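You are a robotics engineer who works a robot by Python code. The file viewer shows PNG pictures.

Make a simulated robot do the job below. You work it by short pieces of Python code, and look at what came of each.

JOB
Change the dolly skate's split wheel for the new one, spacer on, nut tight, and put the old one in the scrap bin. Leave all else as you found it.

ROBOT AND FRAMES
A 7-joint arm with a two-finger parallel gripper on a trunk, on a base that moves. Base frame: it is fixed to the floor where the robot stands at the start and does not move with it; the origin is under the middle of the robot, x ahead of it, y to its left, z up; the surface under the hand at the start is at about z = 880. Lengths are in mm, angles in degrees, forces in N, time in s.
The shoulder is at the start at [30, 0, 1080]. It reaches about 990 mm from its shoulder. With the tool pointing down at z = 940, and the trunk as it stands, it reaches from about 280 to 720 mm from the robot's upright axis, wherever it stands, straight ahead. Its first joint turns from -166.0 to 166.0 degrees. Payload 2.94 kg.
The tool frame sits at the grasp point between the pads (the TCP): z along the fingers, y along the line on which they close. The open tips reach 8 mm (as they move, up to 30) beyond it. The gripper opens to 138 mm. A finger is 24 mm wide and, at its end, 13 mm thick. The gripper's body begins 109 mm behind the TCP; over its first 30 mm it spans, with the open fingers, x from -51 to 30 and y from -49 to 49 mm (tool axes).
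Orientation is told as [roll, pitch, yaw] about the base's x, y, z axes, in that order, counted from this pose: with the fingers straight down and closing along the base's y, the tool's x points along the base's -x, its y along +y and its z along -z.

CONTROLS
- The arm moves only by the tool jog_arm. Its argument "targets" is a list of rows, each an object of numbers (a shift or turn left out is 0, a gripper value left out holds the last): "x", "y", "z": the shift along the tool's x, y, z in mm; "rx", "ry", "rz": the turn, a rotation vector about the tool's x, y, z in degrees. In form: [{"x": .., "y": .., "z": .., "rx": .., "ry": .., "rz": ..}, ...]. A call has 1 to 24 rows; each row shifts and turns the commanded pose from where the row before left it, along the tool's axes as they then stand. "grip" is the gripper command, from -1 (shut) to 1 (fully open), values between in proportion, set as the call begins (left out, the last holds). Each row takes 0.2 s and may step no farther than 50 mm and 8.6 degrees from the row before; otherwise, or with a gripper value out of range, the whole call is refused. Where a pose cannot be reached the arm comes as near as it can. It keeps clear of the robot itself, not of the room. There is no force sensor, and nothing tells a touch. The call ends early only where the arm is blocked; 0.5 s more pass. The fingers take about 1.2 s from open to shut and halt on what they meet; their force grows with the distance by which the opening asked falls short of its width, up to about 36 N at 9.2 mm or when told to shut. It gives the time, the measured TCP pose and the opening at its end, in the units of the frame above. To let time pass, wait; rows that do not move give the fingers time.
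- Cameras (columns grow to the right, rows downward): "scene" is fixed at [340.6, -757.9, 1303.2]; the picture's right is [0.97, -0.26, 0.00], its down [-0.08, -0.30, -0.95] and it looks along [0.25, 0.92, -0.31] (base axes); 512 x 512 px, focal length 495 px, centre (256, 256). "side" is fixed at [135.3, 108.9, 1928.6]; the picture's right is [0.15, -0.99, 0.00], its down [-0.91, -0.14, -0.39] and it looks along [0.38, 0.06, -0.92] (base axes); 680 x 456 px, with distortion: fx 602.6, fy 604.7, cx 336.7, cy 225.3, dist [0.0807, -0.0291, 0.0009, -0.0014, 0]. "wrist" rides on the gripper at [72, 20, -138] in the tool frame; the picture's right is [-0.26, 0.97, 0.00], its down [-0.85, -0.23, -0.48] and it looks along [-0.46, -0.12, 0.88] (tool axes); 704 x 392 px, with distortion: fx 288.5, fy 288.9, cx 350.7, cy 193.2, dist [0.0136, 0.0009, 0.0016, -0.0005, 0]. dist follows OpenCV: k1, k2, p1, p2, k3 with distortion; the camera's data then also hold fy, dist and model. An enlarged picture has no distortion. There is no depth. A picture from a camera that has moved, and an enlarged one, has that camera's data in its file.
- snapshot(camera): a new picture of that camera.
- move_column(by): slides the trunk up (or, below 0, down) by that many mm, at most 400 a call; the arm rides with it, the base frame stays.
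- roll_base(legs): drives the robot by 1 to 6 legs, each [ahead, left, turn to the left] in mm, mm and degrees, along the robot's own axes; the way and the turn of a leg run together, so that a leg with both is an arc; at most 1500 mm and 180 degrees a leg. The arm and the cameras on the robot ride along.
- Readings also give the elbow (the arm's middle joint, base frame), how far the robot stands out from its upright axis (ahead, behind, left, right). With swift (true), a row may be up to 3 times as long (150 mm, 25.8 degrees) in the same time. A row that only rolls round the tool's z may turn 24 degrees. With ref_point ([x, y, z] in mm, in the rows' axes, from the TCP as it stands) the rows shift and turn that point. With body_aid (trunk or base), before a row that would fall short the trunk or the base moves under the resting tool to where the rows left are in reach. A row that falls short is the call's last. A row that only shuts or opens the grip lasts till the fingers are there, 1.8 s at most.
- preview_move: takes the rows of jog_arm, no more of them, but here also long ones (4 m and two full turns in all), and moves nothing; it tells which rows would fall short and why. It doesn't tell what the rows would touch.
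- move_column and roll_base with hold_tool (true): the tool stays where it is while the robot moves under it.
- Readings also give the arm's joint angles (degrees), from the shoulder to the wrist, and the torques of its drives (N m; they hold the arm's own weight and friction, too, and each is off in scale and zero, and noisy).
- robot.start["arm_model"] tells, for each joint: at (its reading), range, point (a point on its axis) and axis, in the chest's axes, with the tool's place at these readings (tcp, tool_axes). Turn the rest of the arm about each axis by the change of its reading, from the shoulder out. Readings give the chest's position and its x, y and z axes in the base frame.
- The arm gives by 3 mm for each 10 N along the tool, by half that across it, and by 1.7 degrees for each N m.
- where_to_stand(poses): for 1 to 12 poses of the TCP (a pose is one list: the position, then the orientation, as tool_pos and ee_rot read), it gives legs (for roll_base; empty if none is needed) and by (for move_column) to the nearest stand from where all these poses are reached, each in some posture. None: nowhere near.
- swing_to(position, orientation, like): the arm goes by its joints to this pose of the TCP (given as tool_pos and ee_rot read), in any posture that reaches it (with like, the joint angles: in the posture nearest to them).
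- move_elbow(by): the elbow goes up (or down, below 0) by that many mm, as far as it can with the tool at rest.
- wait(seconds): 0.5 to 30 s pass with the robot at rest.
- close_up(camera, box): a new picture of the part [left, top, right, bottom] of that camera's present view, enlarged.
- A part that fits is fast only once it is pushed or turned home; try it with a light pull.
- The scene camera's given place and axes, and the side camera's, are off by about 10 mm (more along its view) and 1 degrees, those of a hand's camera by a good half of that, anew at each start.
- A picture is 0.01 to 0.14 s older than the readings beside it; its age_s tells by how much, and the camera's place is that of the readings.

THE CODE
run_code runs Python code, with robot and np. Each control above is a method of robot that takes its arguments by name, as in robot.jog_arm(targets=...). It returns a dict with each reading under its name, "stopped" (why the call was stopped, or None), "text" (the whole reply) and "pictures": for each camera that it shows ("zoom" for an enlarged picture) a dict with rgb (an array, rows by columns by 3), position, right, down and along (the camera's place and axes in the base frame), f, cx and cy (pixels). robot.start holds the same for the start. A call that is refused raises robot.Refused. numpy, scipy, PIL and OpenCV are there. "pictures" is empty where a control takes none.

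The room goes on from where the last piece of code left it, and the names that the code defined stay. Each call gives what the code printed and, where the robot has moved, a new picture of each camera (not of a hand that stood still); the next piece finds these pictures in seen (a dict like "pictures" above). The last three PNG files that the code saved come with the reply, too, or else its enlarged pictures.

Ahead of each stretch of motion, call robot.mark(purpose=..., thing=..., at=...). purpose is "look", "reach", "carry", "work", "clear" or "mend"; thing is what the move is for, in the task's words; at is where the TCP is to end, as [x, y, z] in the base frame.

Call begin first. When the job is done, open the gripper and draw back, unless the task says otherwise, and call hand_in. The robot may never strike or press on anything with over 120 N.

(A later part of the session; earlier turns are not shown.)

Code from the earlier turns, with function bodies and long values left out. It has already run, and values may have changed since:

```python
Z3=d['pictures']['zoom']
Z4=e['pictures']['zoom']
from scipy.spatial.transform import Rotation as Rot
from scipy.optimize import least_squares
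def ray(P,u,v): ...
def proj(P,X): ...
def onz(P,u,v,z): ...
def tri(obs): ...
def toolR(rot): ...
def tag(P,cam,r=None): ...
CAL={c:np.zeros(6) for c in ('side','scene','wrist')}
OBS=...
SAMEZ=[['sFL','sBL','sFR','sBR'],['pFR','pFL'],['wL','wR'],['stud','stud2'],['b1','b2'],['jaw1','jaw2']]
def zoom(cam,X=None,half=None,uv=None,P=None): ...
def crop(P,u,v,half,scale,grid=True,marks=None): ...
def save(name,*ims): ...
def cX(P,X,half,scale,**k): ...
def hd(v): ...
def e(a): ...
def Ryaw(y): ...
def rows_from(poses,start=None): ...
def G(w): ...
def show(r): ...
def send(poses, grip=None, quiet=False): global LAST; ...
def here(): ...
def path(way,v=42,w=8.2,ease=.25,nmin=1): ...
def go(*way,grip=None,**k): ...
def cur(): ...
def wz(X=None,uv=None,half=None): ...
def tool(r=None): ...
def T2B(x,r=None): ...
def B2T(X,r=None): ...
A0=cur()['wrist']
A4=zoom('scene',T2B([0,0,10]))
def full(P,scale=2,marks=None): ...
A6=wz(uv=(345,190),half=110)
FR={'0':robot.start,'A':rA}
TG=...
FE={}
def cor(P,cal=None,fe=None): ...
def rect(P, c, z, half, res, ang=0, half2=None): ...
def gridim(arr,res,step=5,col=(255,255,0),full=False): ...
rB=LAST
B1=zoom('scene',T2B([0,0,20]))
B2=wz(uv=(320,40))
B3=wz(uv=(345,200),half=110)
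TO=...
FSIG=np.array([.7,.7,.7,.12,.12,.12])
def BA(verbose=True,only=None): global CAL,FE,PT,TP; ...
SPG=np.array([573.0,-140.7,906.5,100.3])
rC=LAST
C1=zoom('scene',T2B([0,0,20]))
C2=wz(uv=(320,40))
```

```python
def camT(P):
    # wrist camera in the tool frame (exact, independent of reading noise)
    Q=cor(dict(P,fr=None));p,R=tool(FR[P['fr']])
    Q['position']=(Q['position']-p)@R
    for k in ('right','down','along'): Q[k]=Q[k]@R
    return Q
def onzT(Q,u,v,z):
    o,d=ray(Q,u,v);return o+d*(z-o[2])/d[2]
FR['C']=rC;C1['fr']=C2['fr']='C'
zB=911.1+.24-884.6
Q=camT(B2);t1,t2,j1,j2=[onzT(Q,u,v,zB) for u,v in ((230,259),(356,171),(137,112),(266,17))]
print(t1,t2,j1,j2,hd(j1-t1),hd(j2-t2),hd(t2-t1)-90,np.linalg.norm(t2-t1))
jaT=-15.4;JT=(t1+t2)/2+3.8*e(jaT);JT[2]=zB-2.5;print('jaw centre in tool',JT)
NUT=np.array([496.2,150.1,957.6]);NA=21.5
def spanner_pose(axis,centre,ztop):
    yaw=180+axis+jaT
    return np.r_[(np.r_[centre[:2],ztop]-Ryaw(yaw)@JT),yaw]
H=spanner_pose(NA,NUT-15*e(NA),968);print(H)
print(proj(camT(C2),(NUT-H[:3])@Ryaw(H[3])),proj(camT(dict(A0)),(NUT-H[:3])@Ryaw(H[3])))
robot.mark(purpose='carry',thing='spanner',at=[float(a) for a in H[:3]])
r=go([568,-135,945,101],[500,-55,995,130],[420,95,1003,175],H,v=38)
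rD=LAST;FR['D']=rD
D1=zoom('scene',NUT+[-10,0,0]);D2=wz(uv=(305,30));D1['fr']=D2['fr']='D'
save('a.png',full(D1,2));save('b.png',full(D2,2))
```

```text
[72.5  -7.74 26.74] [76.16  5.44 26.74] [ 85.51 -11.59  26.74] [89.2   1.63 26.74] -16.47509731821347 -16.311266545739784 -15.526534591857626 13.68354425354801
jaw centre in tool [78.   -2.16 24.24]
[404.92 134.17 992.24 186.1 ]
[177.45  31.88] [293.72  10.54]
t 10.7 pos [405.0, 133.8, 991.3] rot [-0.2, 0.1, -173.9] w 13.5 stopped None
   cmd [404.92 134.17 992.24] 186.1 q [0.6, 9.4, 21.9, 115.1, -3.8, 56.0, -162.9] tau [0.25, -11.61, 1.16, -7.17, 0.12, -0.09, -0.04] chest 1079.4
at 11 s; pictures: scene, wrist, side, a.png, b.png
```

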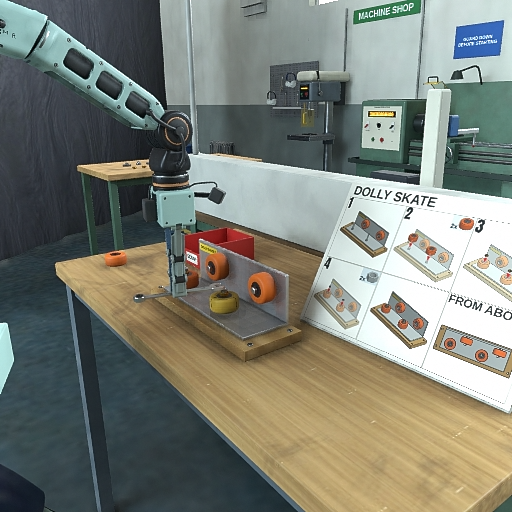

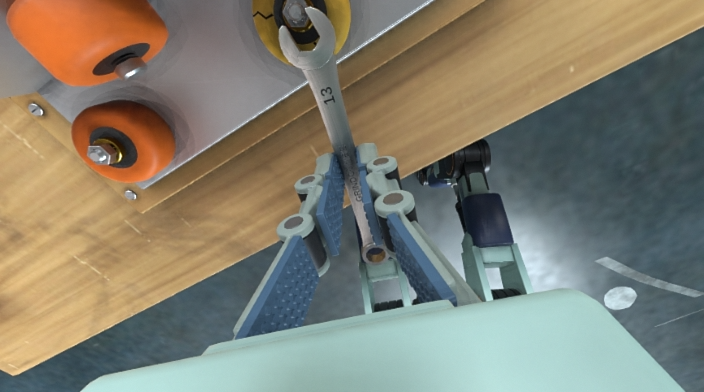

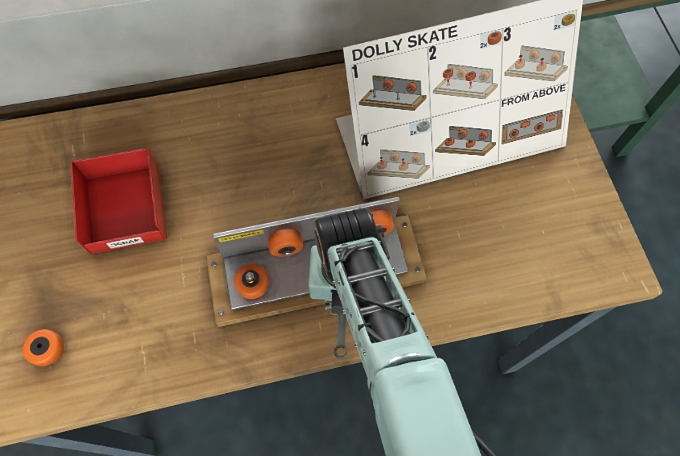

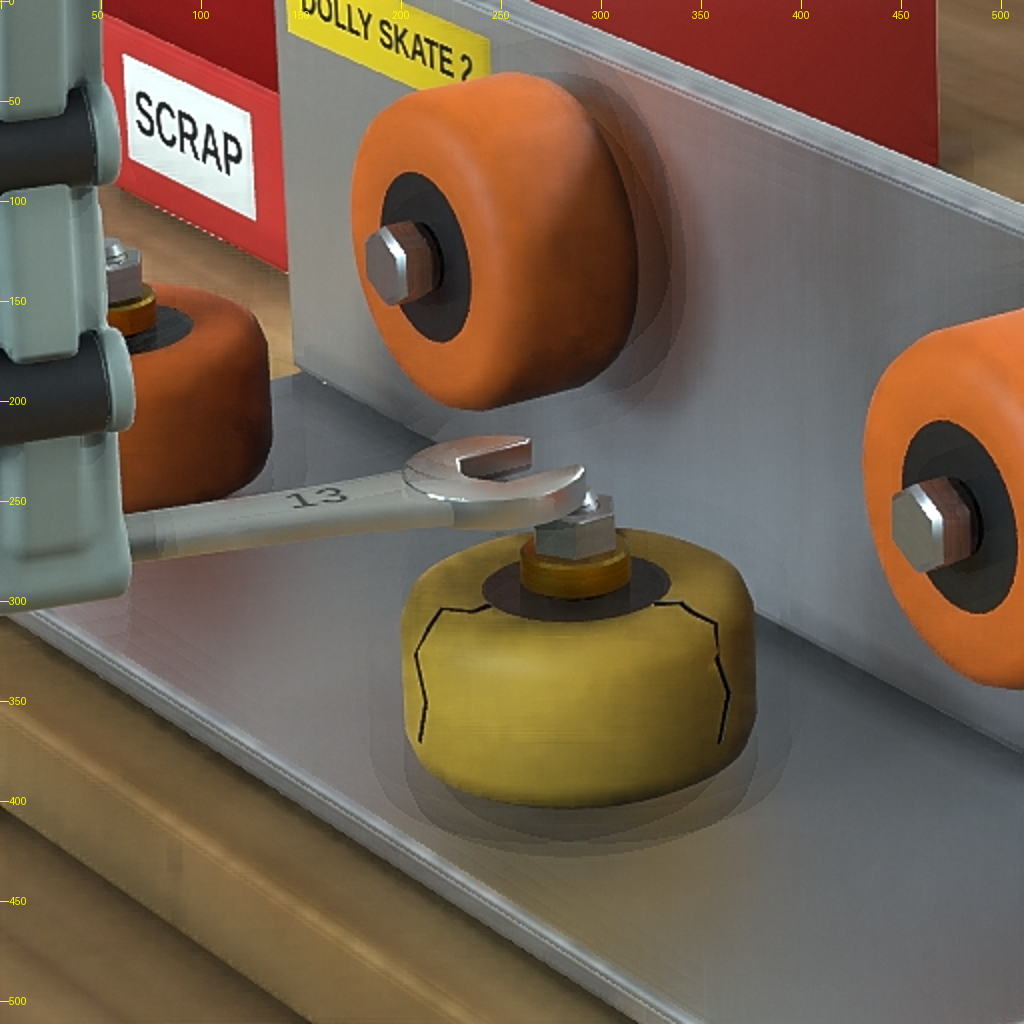

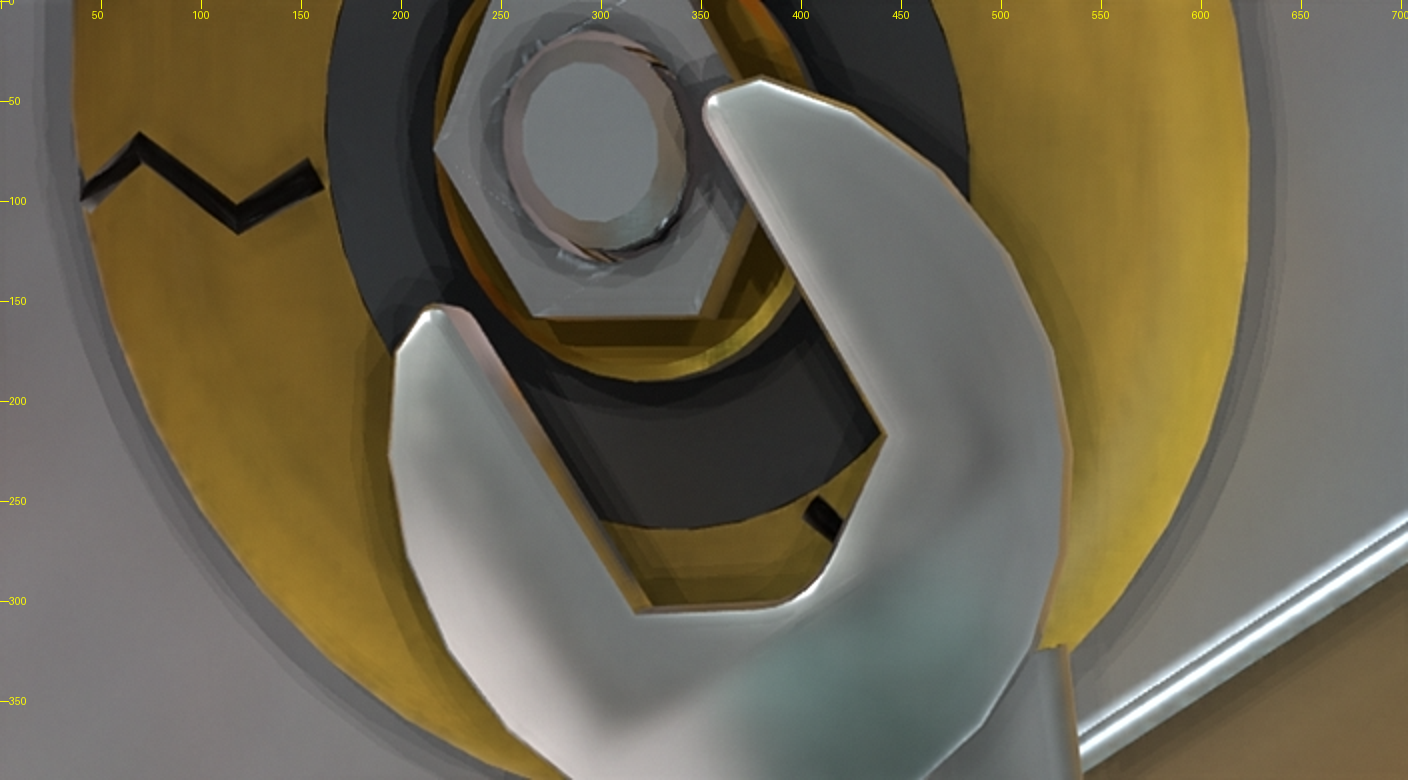

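```python
OBS['stud']+=[(D2,294.5,70.5)];OBS['n_a']+=[(D2,266,158.5)];OBS['n_b']+=[(D2,350,158.5)]
OBS['thr1D']=[(D2,317,306),(D1,228,229)];OBS['j1D']=[(D2,222,154,.5),(D1,265,219,.5)];OBS['j2D']=[(D2,352,55,.5),(D1,291,232.5,.5)]
OBS['stud2']+=[(cur()['wrist'],97,153,.8)];seen['wrist']['fr']='D'
OBS['sFL']+=[(seen['wrist'],131,194.5,.8)];OBS['sBL']+=[(seen['wrist'],36,108,.8)]
BA(only=['stud','n_a','n_b','n_c','n_d','thr1D','j1D','j2D','scr1'])
zj=np.mean([PT[k][2] for k in ('thr1D','j1D','j2D')]);zn=PT['n_a'][2]
Q=cor(D2)
t1,t2,j1,j2=[onz(Q,u,v,zj) for u,v in ((317,306),(443,216.5),(222,154),(352,58))]
v0,v1,v2=[onz(Q,u,v,zn) for u,v in ((216.5,74.5),(266,158.5),(350,158.5))]
sc=onz(Q,294.5,70.5,PT['stud'][2])
print('jaw',zj,hd(j1-t1),hd(j2-t2),hd(t2-t1)+90,np.linalg.norm(t2-t1));print('nut',sc,v0+v2-v1,hd(v0-v1),hd(sc-v2),np.linalg.norm(v0-v1))
jc=(t1+t2)/2+3.8*e(21.8);d=sc-jc;print('along',d@e(21.8),'left',d@e(111.8),'dz',zn-zj)
save('a.png',crop(D1,260,245,60,8))
```

```text
stud2 wrist D 97 153 mm [0.17 2.58]
   wL scene None 170 83 mm [ 1.33 -0.56]
   b1 wrist 0 664 299 mm [ 0.28 -1.82]
   b2 wrist 0 212 341 mm [-0.5  -2.07]
   k2b wrist B 505.5 189.5 mm [-0.46  0.01]
{'side': array([-4.23, -2.9 , -0.34,  0.58,  0.46, -0.36]), 'scene': array([-11.11,  -9.7 ,   9.15,   0.38,  -0.75,   0.84]), 'wrist': array([-0.14,  4.45, -8.56, -0.15,  0.44,  0.26])} 61.924232541294536
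{'0': array([-0.39, -0.25, -0.84,  0.01,  0.11, -0.14]), 'A': array([-0.58,  0.06,  0.04,  0.18,  0.03,  0.03]), 'B': array([ 0.52, -0.68, -0.03, -0.06, -0.06,  0.02]), 'C': array([-0., -0.,  0.,  0.,  0.,  0.]), 'D': array([ 0.5 ,  0.78,  0.71,  0.06, -0.02,  0.11])}
{'tip34': array([11.97,  0.81, 29.72]), 'k1': array([14.39, 13.65, -7.34]), 'k2': array([ 14.66,  14.65, -47.46]), 'tip138': array([11.72, -0.11,  7.83]), 'k1b': array([13.13, 13.44, -8.18]), 'k2b': array([ 13.23,  14.43, -48.2 ])}
stud [495.69 149.82 960.01] [0.54 0.59 0.94]
n_a [489.71 154.35 957.39] [0.54 0.59 0.89]
n_b [488.45 146.87 957.35] [0.53 0.59 0.88]
n_c [494.3  142.25 957.41] [0.58 0.65 0.89]
n_d [501.37 145.01 957.35] [0.58 0.66 0.89]
thr1D [477.2  151.13 967.14] [0.55 0.64 0.96]
j1D [490.09 156.36 967.25] [0.6  0.75 1.08]
j2D [495.66 143.65 966.48] [0.61 0.73 1.06]
scr1 [ 630.64 -140.88  878.83] [0.64 0.63 0.83]
jaw 966.9566842399855 22.430508314667666 22.114648873566093 22.23941961874273 13.639122611293702
nut [495.65 149.75 960.01] [495.47 149.54 957.39] 21.16993548272103 22.167543052331958 7.542947598415239
along 12.697634724898894 left -1.2930469674344118 dz -9.565241731351762
at 11 s; pictures: a.png
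```

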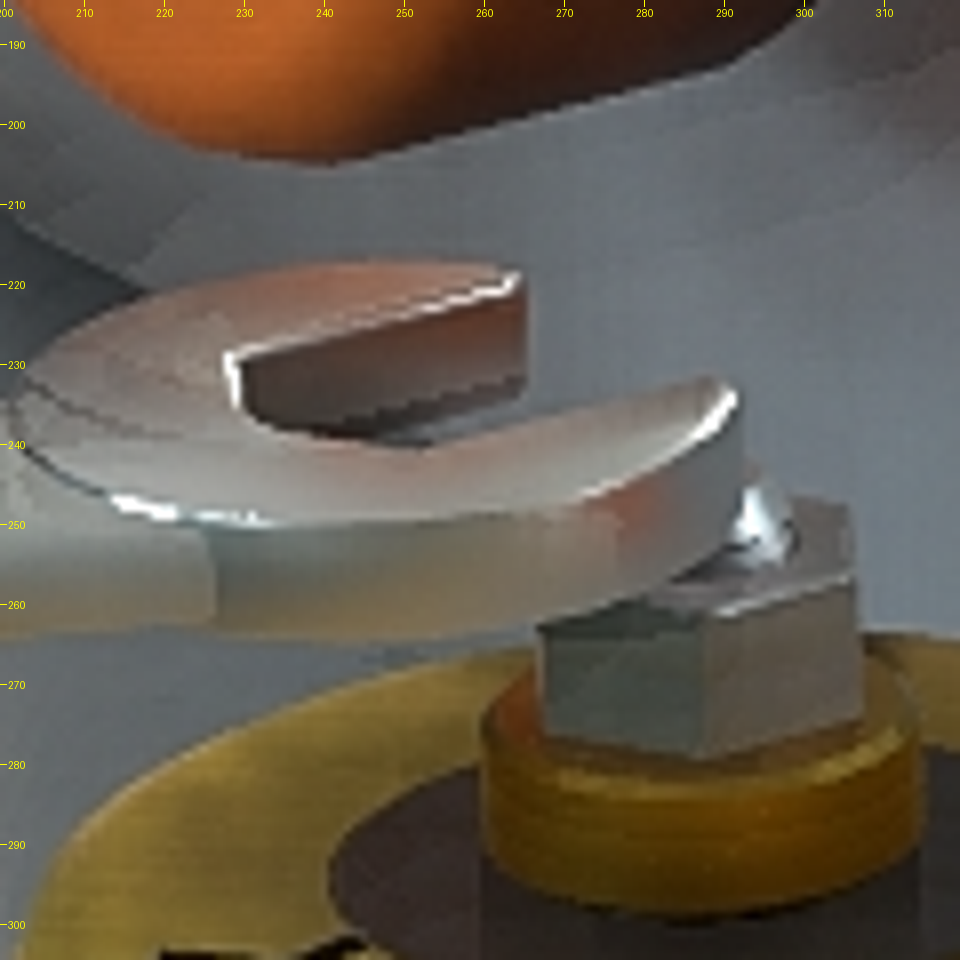

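```python
def about(pose,T,dpos=(0,0,0),dyaw=0):
    # move the tool point T by dpos and turn about it by dyaw
    X=pose[:3]+Ryaw(pose[3])@T+np.array(dpos,float);y=pose[3]+dyaw
    return np.r_[X-Ryaw(y)@T,y]
JT=B2T(jc);print(JT)
P1=about(here(),JT,-1.8*e(21.6)-1.29*e(111.6)+[0,0,-9.3],-0.6)
robot.mark(purpose='work',thing='spanner onto nut',at=[float(a) for a in about(P1,JT,14.5*e(21.6))[:3]])
r=go(about(here(),JT,-1.6*e(21.6)-1.2*e(111.6)+[0,0,-3.5],-0.6),P1,v=4)
rE=LAST;FR['E']=rE
E1=zoom('scene',NUT+[-10,0,0]);E2=wz(uv=(305,30));E1['fr']=E2['fr']='E'
save('a.png',crop(E1,260,265,60,8));save('b.png',full(E2,2))
```

```text
[79.22 -3.95 24.5 ]
t 12.0 pos [404.9, 133.4, 983.0] rot [-0.2, 0.0, -174.7] w 13.5 stopped None
   cmd [403.6  133.13 982.94] 185.5 q [0.4, 10.0, 21.8, 116.1, -4.2, 54.6, -161.8] tau [-0.22, -11.42, 1.35, -7.05, 0.29, -0.2, -0.14] chest 1079.4
at 12 s; pictures: scene, wrist, side, a.png, b.png
```

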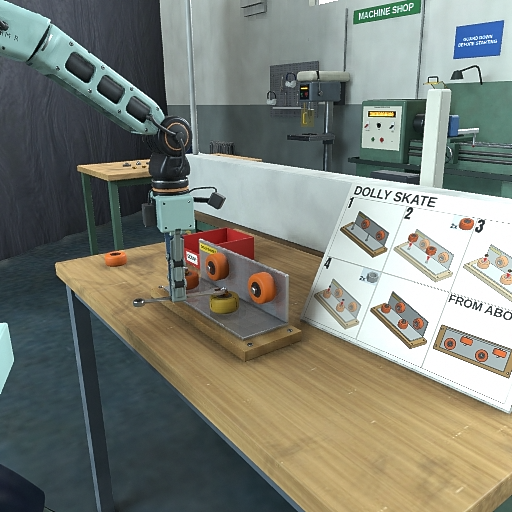

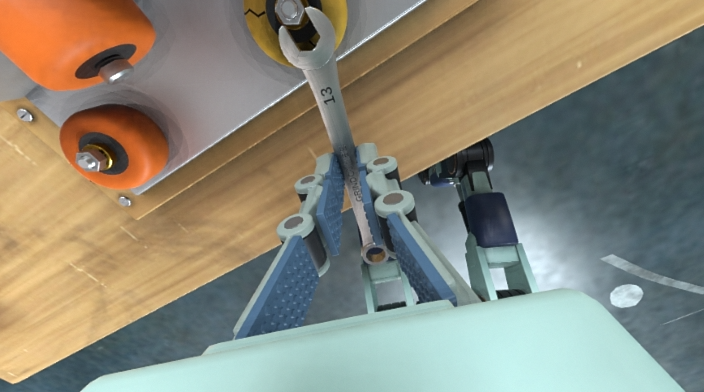

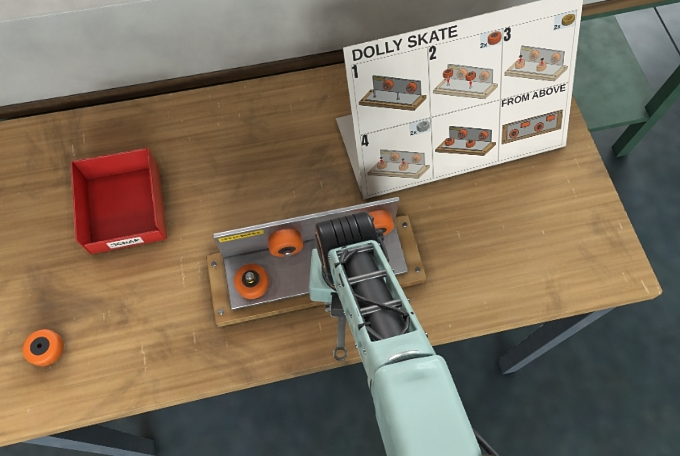

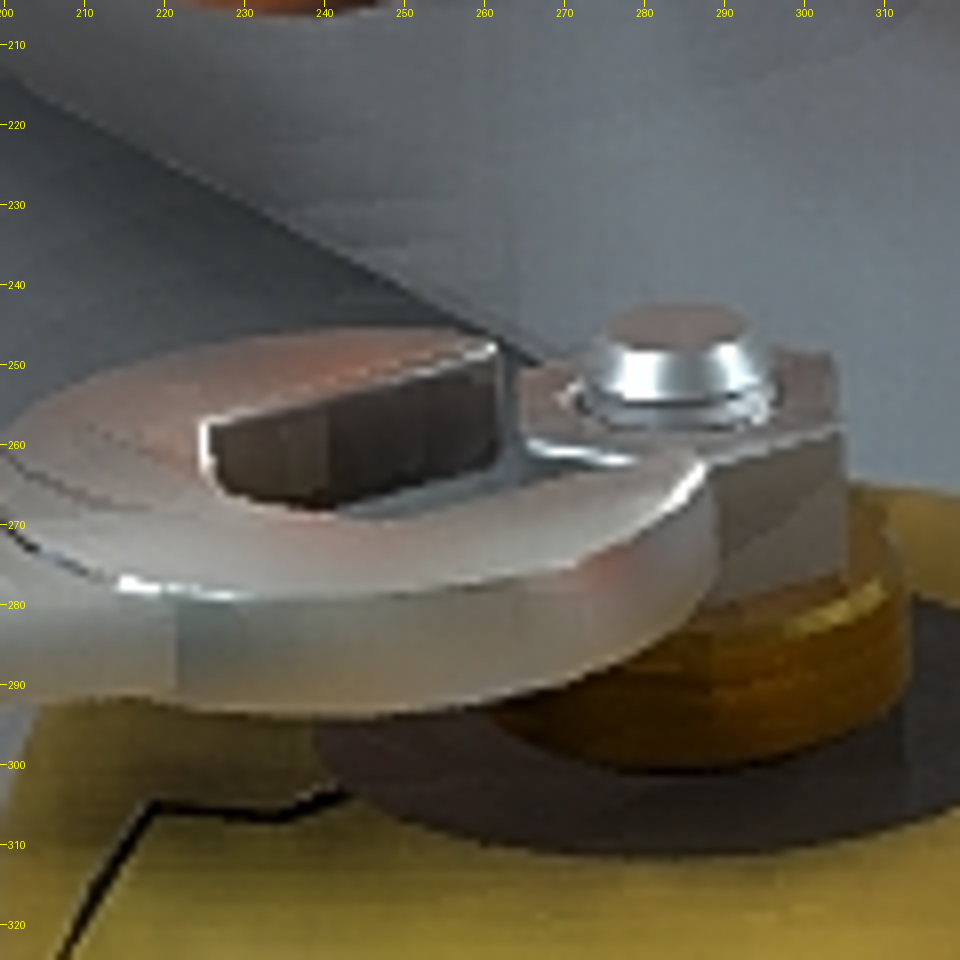

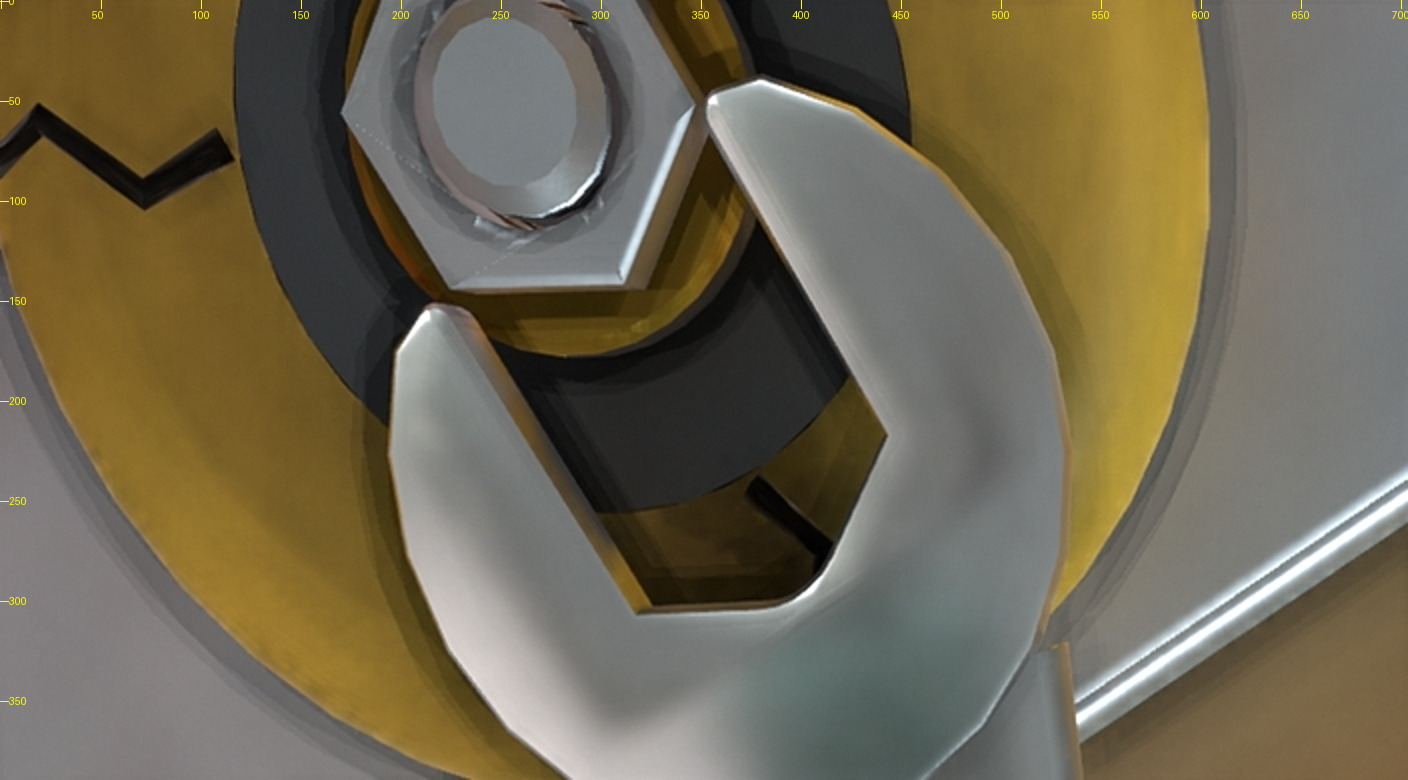

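```python
Q=cor(E2);zj=957.4
t1,t2,j1,j2=[onz(Q,u,v,zj) for u,v in ((317,306),(443,216.5),(222,154),(352,58))]
v0,v1,v2,v3=[onz(Q,u,v,zj) for u,v in ((170,56.5),(222,144.5),(311,142),(347,51.5))]
sc=(v0+v3)/2;ax=(hd(j1-t1)+hd(j2-t2))/2;jc=(t1+t2)/2+3.8*e(ax);d=sc-jc
print(ax,hd(v0-v1),hd(v3-v0)+60,hd(v3-v1)+90-60,d@e(ax),d@e(ax+90),(((v1+v3)/2)-jc)@e(ax+90))
dl=(((v1+v3)/2)-jc)@e(ax+90);da=d@e(ax)
P2=about(here(),JT,da*e(21.6)+dl*e(111.6)+[0,0,.2])
r=go(about(here(),JT,1.5*e(21.6)+dl*e(111.6)+[0,0,.2]),P2,v=3.5)
rF=LAST;FR['F']=rF
F1=zoom('scene',NUT+[-10,0,0]);F2=wz(uv=(305,30));F1['fr']=F2['fr']='F'
save('a.png',crop(F1,280,265,60,8));save('b.png',full(F2,2))
```

```text
21.330572108061624 19.880781970539662 -38.50674396862834 -38.903381859154166 14.229259100941814 -0.26552472897666957 -0.17214684069660696
t 13.4 pos [417.2, 138.0, 982.3] rot [-0.3, 0.0, -174.5] w 13.5 stopped None
   cmd [416.89 138.2  983.14] 185.5 q [0.0, 12.0, 21.7, 113.6, -5.0, 55.3, -161.4] tau [0.07, -11.89, 1.19, -8.08, 0.05, -0.24, -0.06] chest 1079.4
at 13 s; pictures: scene, wrist, side, a.png, b.png
```

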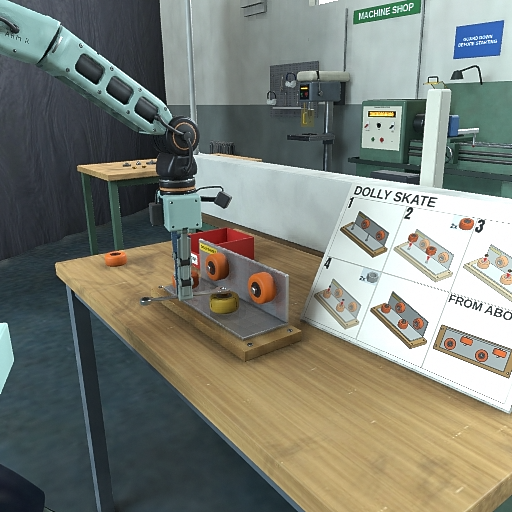

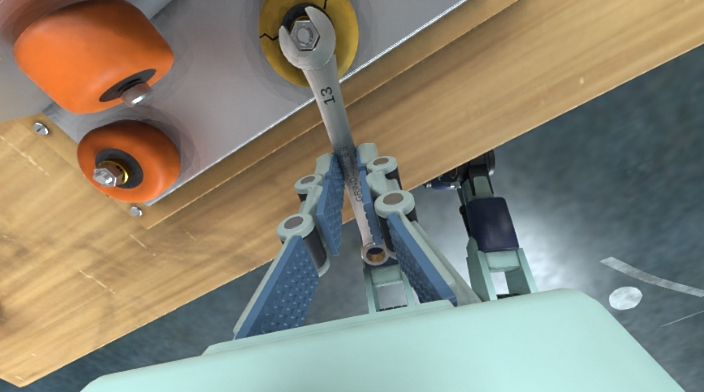

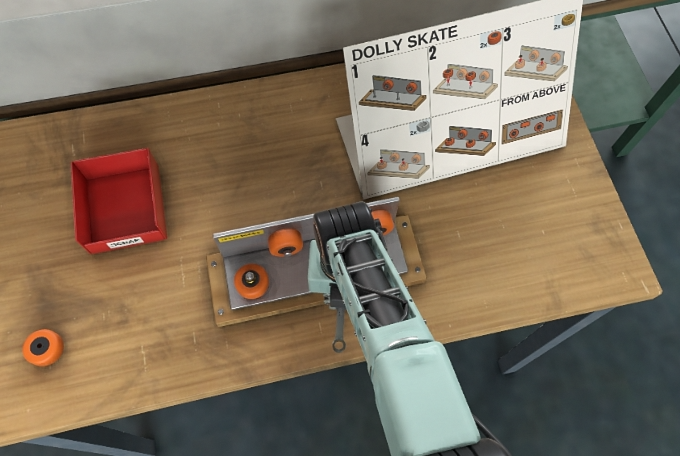

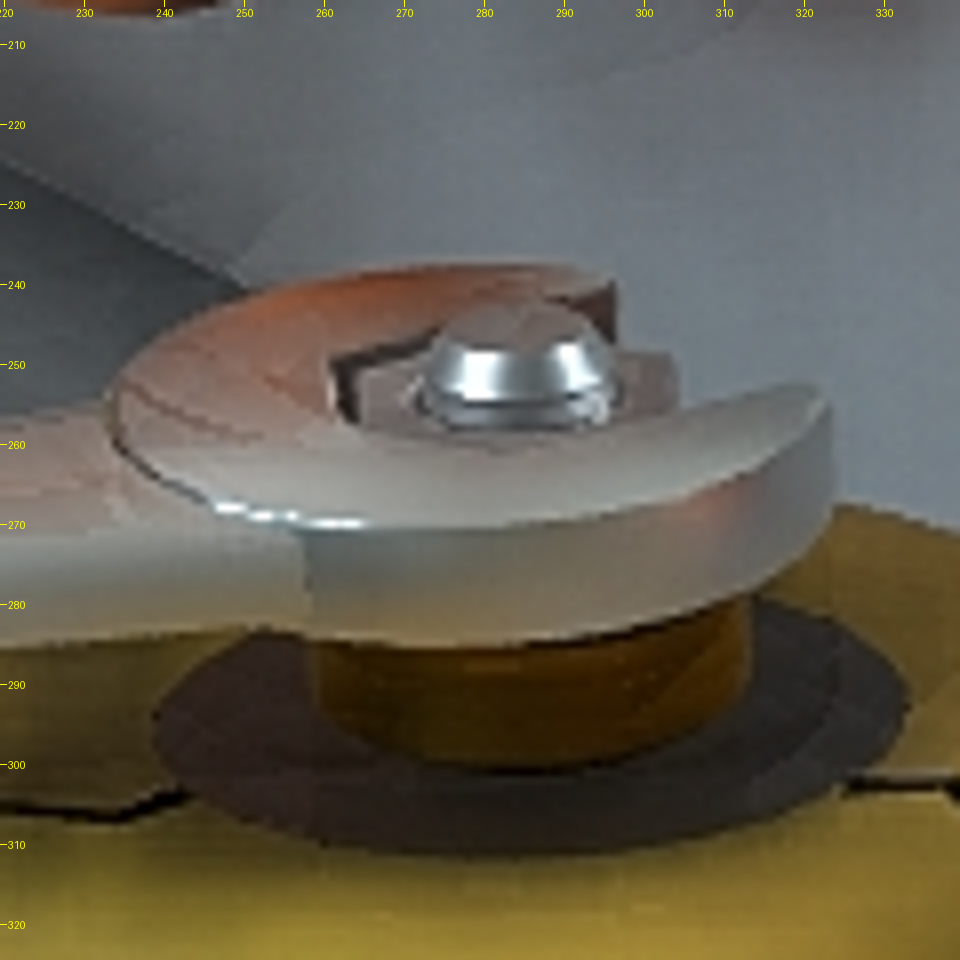

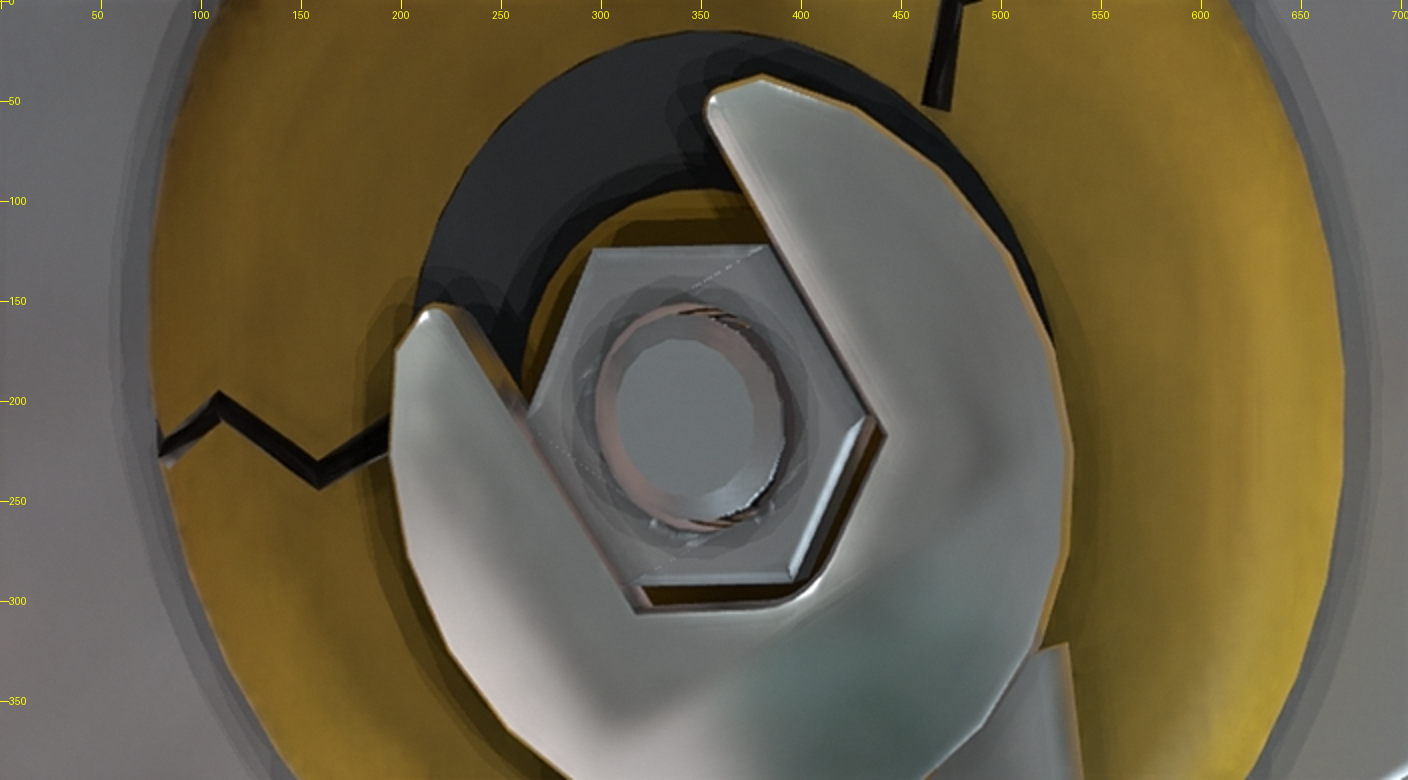

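```python
P3=about(here(),JT,0.7*e(21.6)+[0,0,-.3])
def swing(P,T,a0,a1,step=3,dz=0):
    n=int(np.ceil(abs(a1-a0)/step))
    return [about(P,T,[0,0,dz*a/360],a) for a in np.linspace(a0,a1,n+1)[1:]]
PIV=P3[:3]+Ryaw(P3[3])@JT;print(PIV)
print(robot.preview_move(targets=rows_from([(p[:3],Ryaw(p[3])) for p in swing(P3,JT,0,48,4)]))['text'])
robot.mark(purpose='work',thing='nut',at=[float(a) for a in about(P3,JT,dyaw=45)[:3]])
r=send([P3]+swing(P3,JT,0,15,2.5,1.25))
G1=zoom('scene',NUT+[-10,0,0]);G2=wz(uv=(305,30))
save('a.png',crop(G1,280,265,60,8));save('b.png',full(G2,2))
```

```text
[496.02 149.99 958.34]
every row is in reach
t 15.2 pos [420.5, 121.4, 982.5] rot [-0.6, 0.1, -160.7] w 13.7 stopped None
   cmd [423.2  118.54 982.89] 200.5 q [21.9, 14.7, 43.9, 113.9, -11.4, 55.7, -171.8] tau [2.41, -12.2, -0.52, -8.98, -2.54, -0.74, -0.59] chest 1080.8
at 15 s; pictures: scene, wrist, side, a.png, b.png
```

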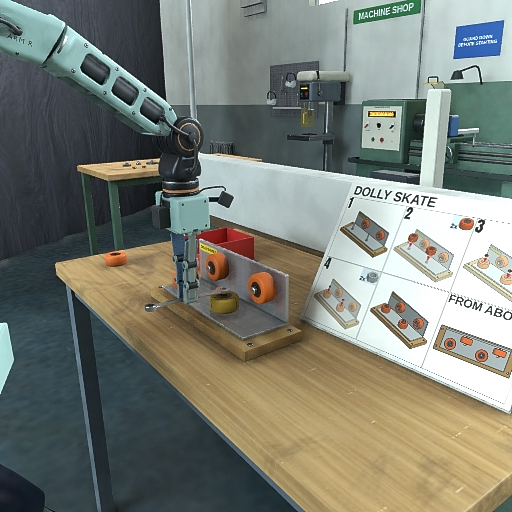

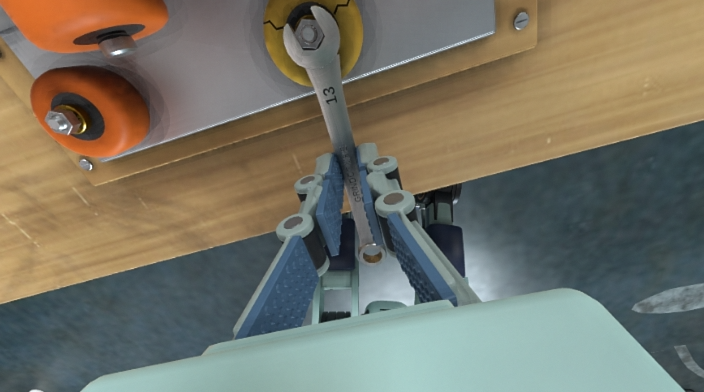

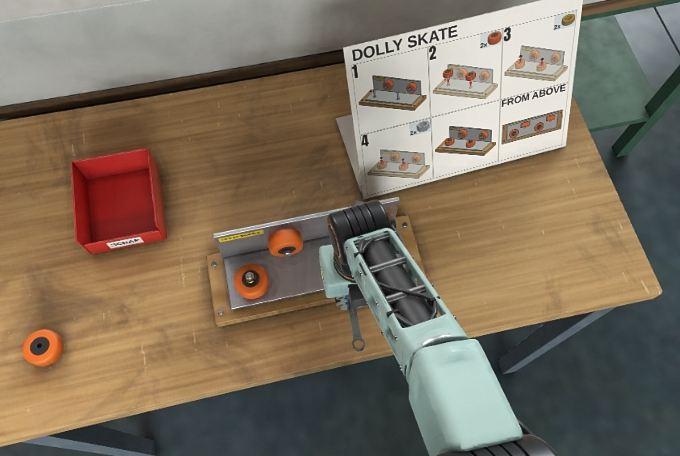

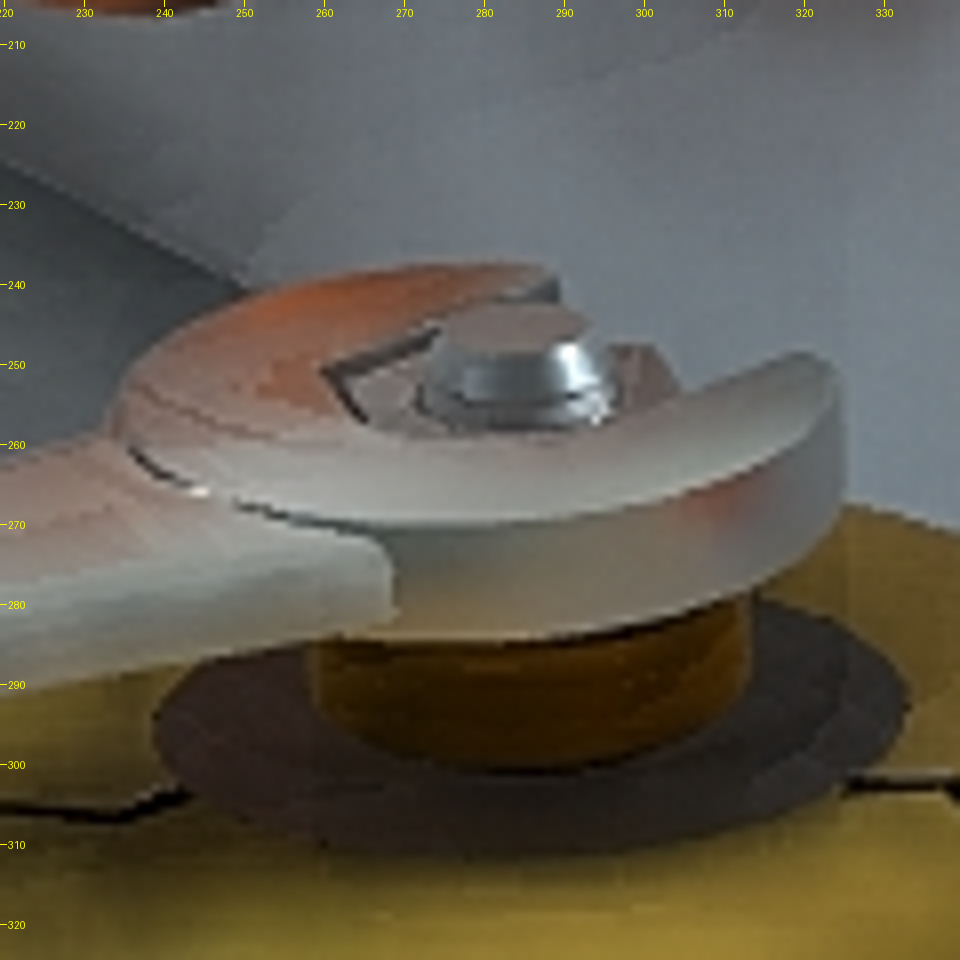

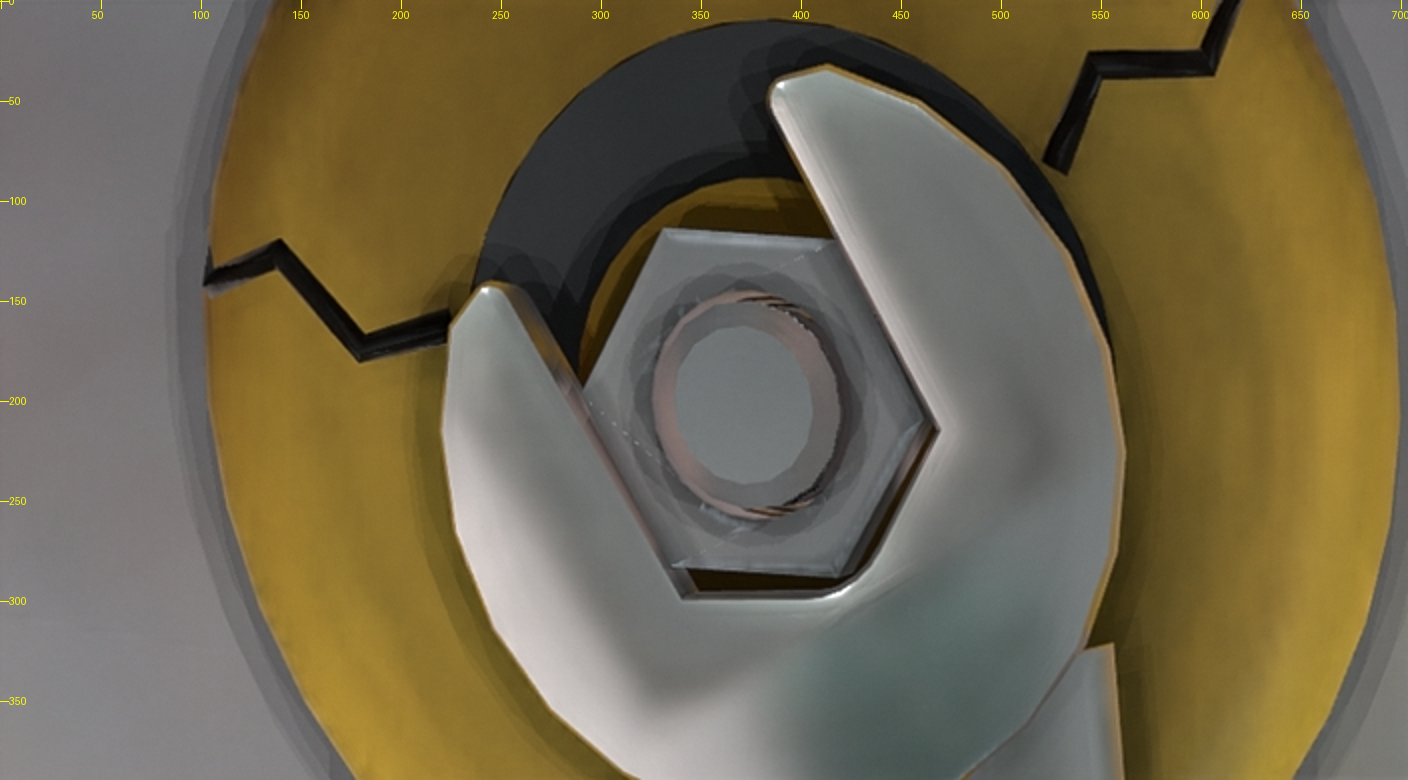

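```python
AM=robot.start['arm_model']
def fkJ(q,chest):
    q=np.radians(np.array(q)-AM['at']);R=np.eye(3);t=np.zeros(3);ax=[];pt=[]
    for i in range(7):
        a=np.array(AM['axis'][i]);p=np.array(AM['point'][i]);ax.append(R@a);pt.append(R@p+t)
        Ri=Rot.from_rotvec(a/np.linalg.norm(a)*q[i]).as_matrix();t=t+R@(p-Ri@p);R=R@Ri
    return R@AM['tcp']+t+chest,np.array(ax),np.array(pt)+chest
def nut_torque(r):
    # from the three wrist drives: horizontal force at the finger tips plus a moment about the vertical
    tcp,ax,pt=fkJ(r['joint angles'],np.array(r['chest position']));X=tcp+[0,0,-26]
    A=np.array([[np.cross(X-pt[i],[1,0,0])@ax[i]/1000,np.cross(X-pt[i],[0,1,0])@ax[i]/1000,ax[i][2]] for i in (4,5,6)])
    f=np.linalg.solve(A,np.array(r['joint torques'][4:]));L=(np.array(r['tool_pos'])-PIV)/1000
    return f,f[2]+L[0]*f[1]-L[1]*f[0]
print(nut_torque(rF),nut_torque(LAST))
r=send(swing(P3,JT,15,35,2.5,1.25));print(nut_torque(r),r['elbow'])
G1=zoom('scene',NUT+[-10,0,0]);G2=wz(uv=(305,30))
save('a.png',crop(G1,280,265,60,8));save('b.png',full(G2,2))
```

```text
(array([0.6 , 0.64, 0.06]), np.float64(0.016339081878979613)) (array([ 6.37, -6.81,  0.59]), np.float64(1.2842487379677268))
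t 17.1 pos [436.2, 95.7, 981.6] rot [-0.2, 0.0, -139.7] w 13.5 stopped None
   cmd [438.35  95.53 982.96] 220.5 q [47.7, 35.6, 80.0, 112.0, -38.5, 66.5, -172.8] tau [-0.63, -10.44, 5.62, -8.02, -0.54, -1.08, 0.06] chest 1079.4
(array([ 3.97,  1.29, -0.06]), np.float64(0.07775999524189026)) [199.4, -136.8, 1369.0]
at 17 s; pictures: scene, wrist, side, a.png, b.png
```

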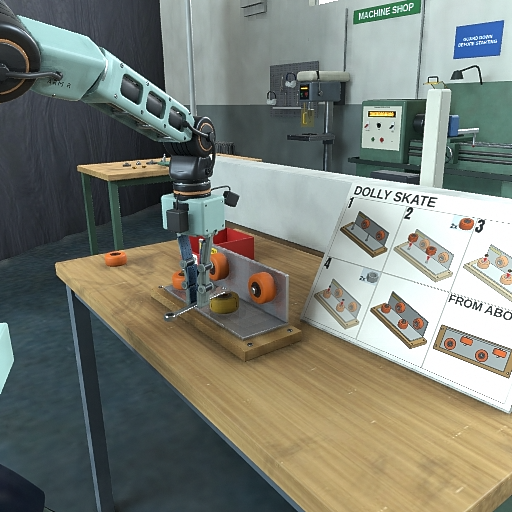

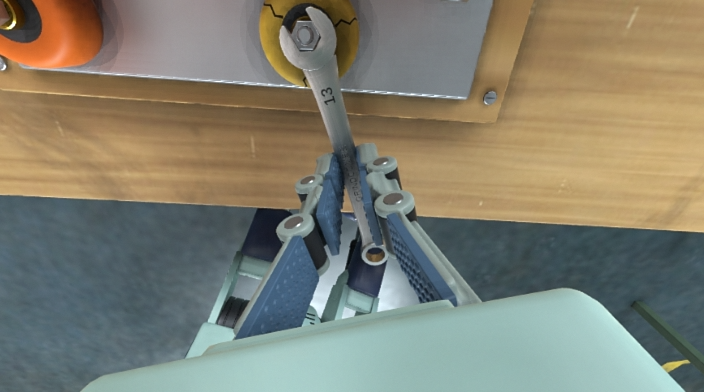

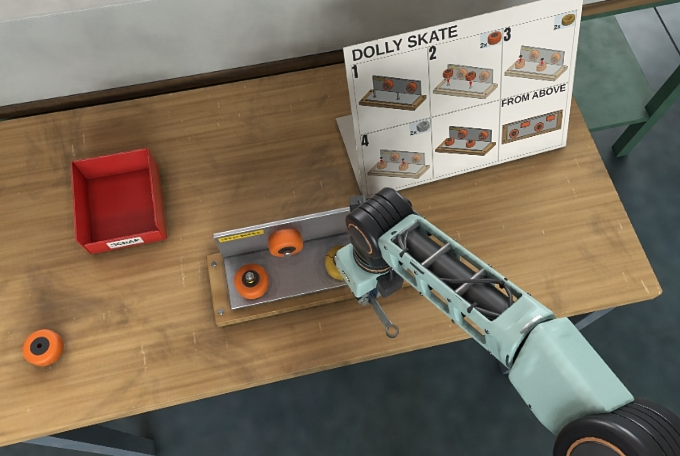

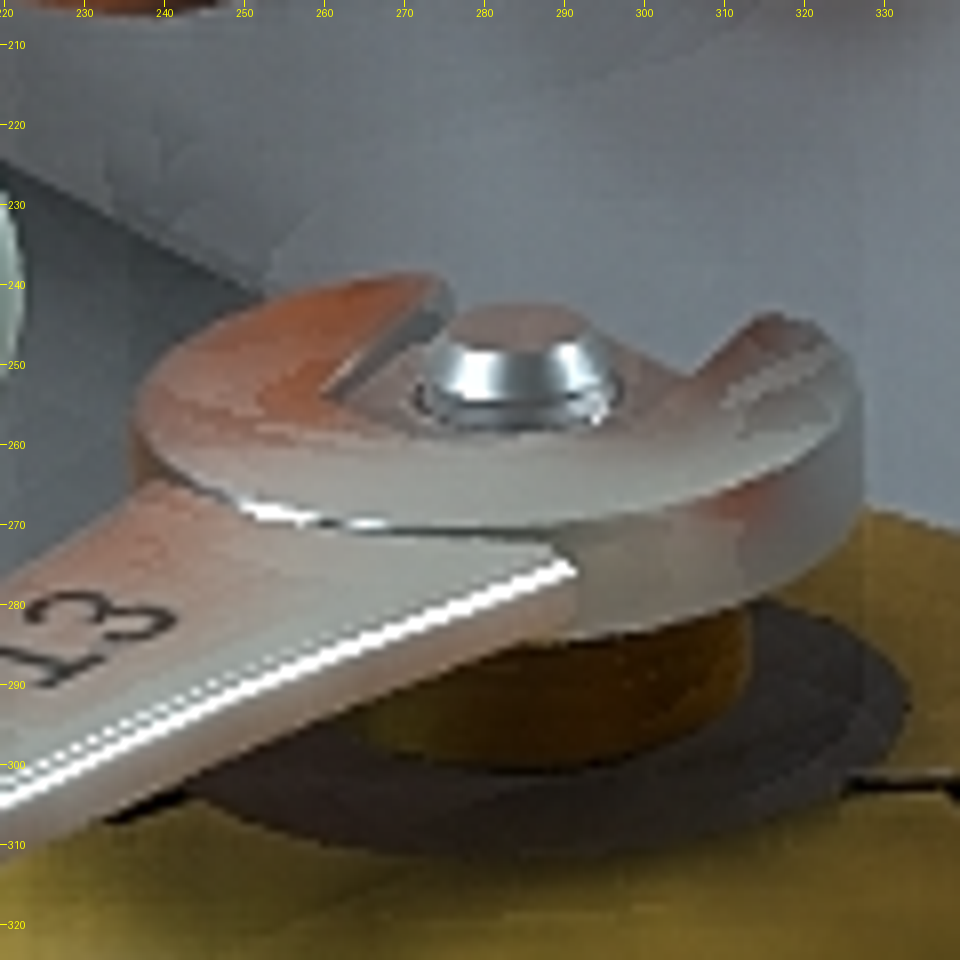

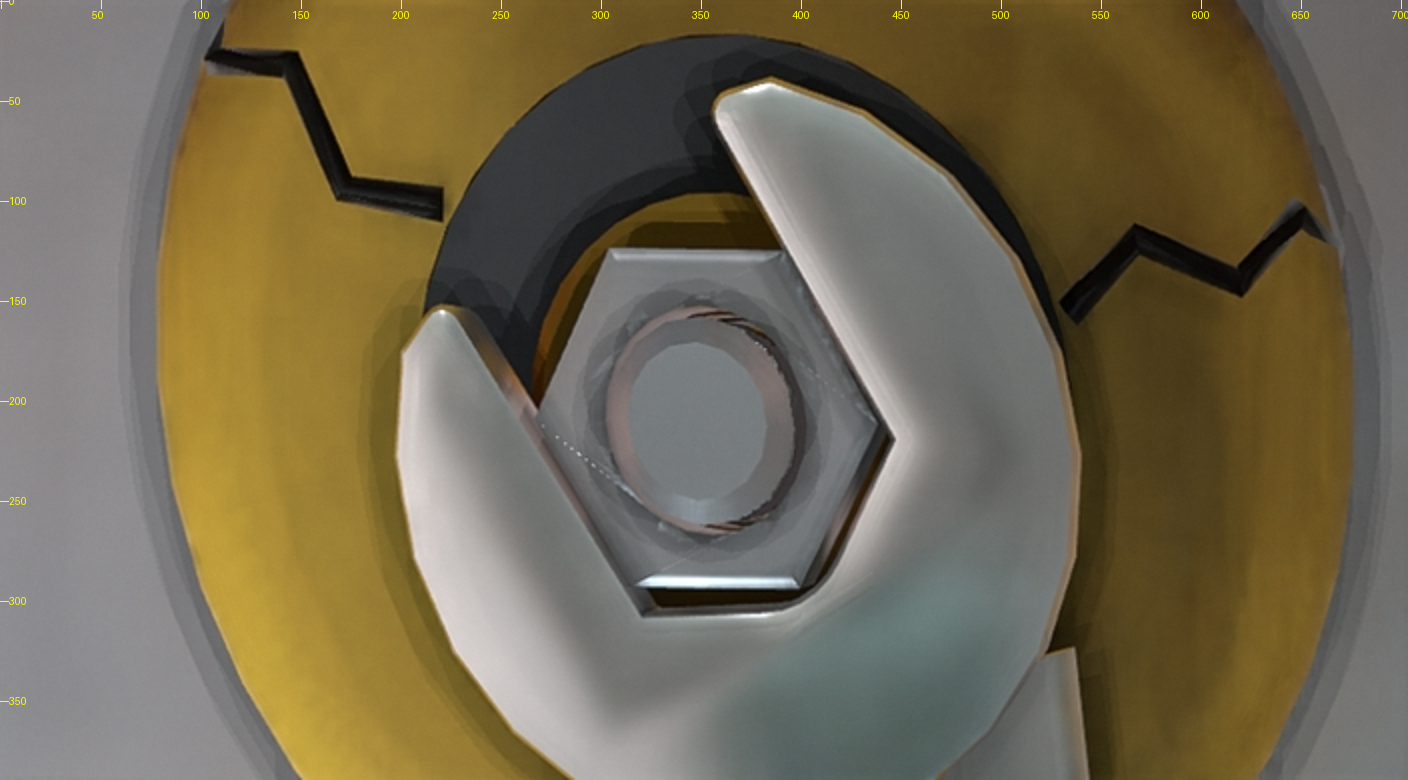

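```python
rG=LAST;FR['G']=rG;G1['fr']=G2['fr']='G'
Q=cor(G2);V=np.array([onz(Q,u,v,957.5) for u,v in ((304,124),(392,124.5),(440,211),(401,294),(317,293.5),(269,207))]);c=V.mean(0)
NA1=np.mean([(hd(v-c))%60 for v in V]);print(c,NA1)
h=here();ax=h[3]-180+15.9
robot.mark(purpose='carry',thing='spanner',at=[573.0,-140.7,907.5])
b1=h+np.r_[-16*e(ax),0]+[0,0,.5,0];b2=h+np.r_[-28*e(ax),0]+[0,0,14,-3]
r=send(path([b1],v=6),quiet=True)
r=go(b2,[480,-50,1000,150],[565,-133,950,103],[573,-140.7,925,100.3],v=36)
r=go([573,-140.7,907.6,100.3],v=7)
G3=zoom('scene',T2B([0,0,20]));save('a.png',full(G3,2))
```

```text
[495.78 147.5  957.5 ] 54.74016377633688
t 22.4 pos [572.8, -141.1, 924.9] rot [-0.1, 0.0, 100.3] w 13.5 stopped None
   cmd [ 573.  -140.7  925. ] 100.3 q [45.5, 46.5, 49.5, 84.3, -37.0, 66.3, -90.2] tau [0.13, -18.85, 5.76, -6.37, 0.0, -0.06, -0.07] chest 1079.3
t 23.5 pos [572.7, -141.2, 908.3] rot [-0.1, -0.1, 100.3] w 13.5 stopped None
   cmd [ 573.  -140.7  907.6] 100.3 q [45.3, 47.5, 48.7, 85.1, -37.7, 64.4, -89.8] tau [0.74, -18.17, 5.5, -5.7, 0.02, 0.04, 0.0] chest 1079.4
at 24 s; pictures: scene, wrist, side, a.png
```

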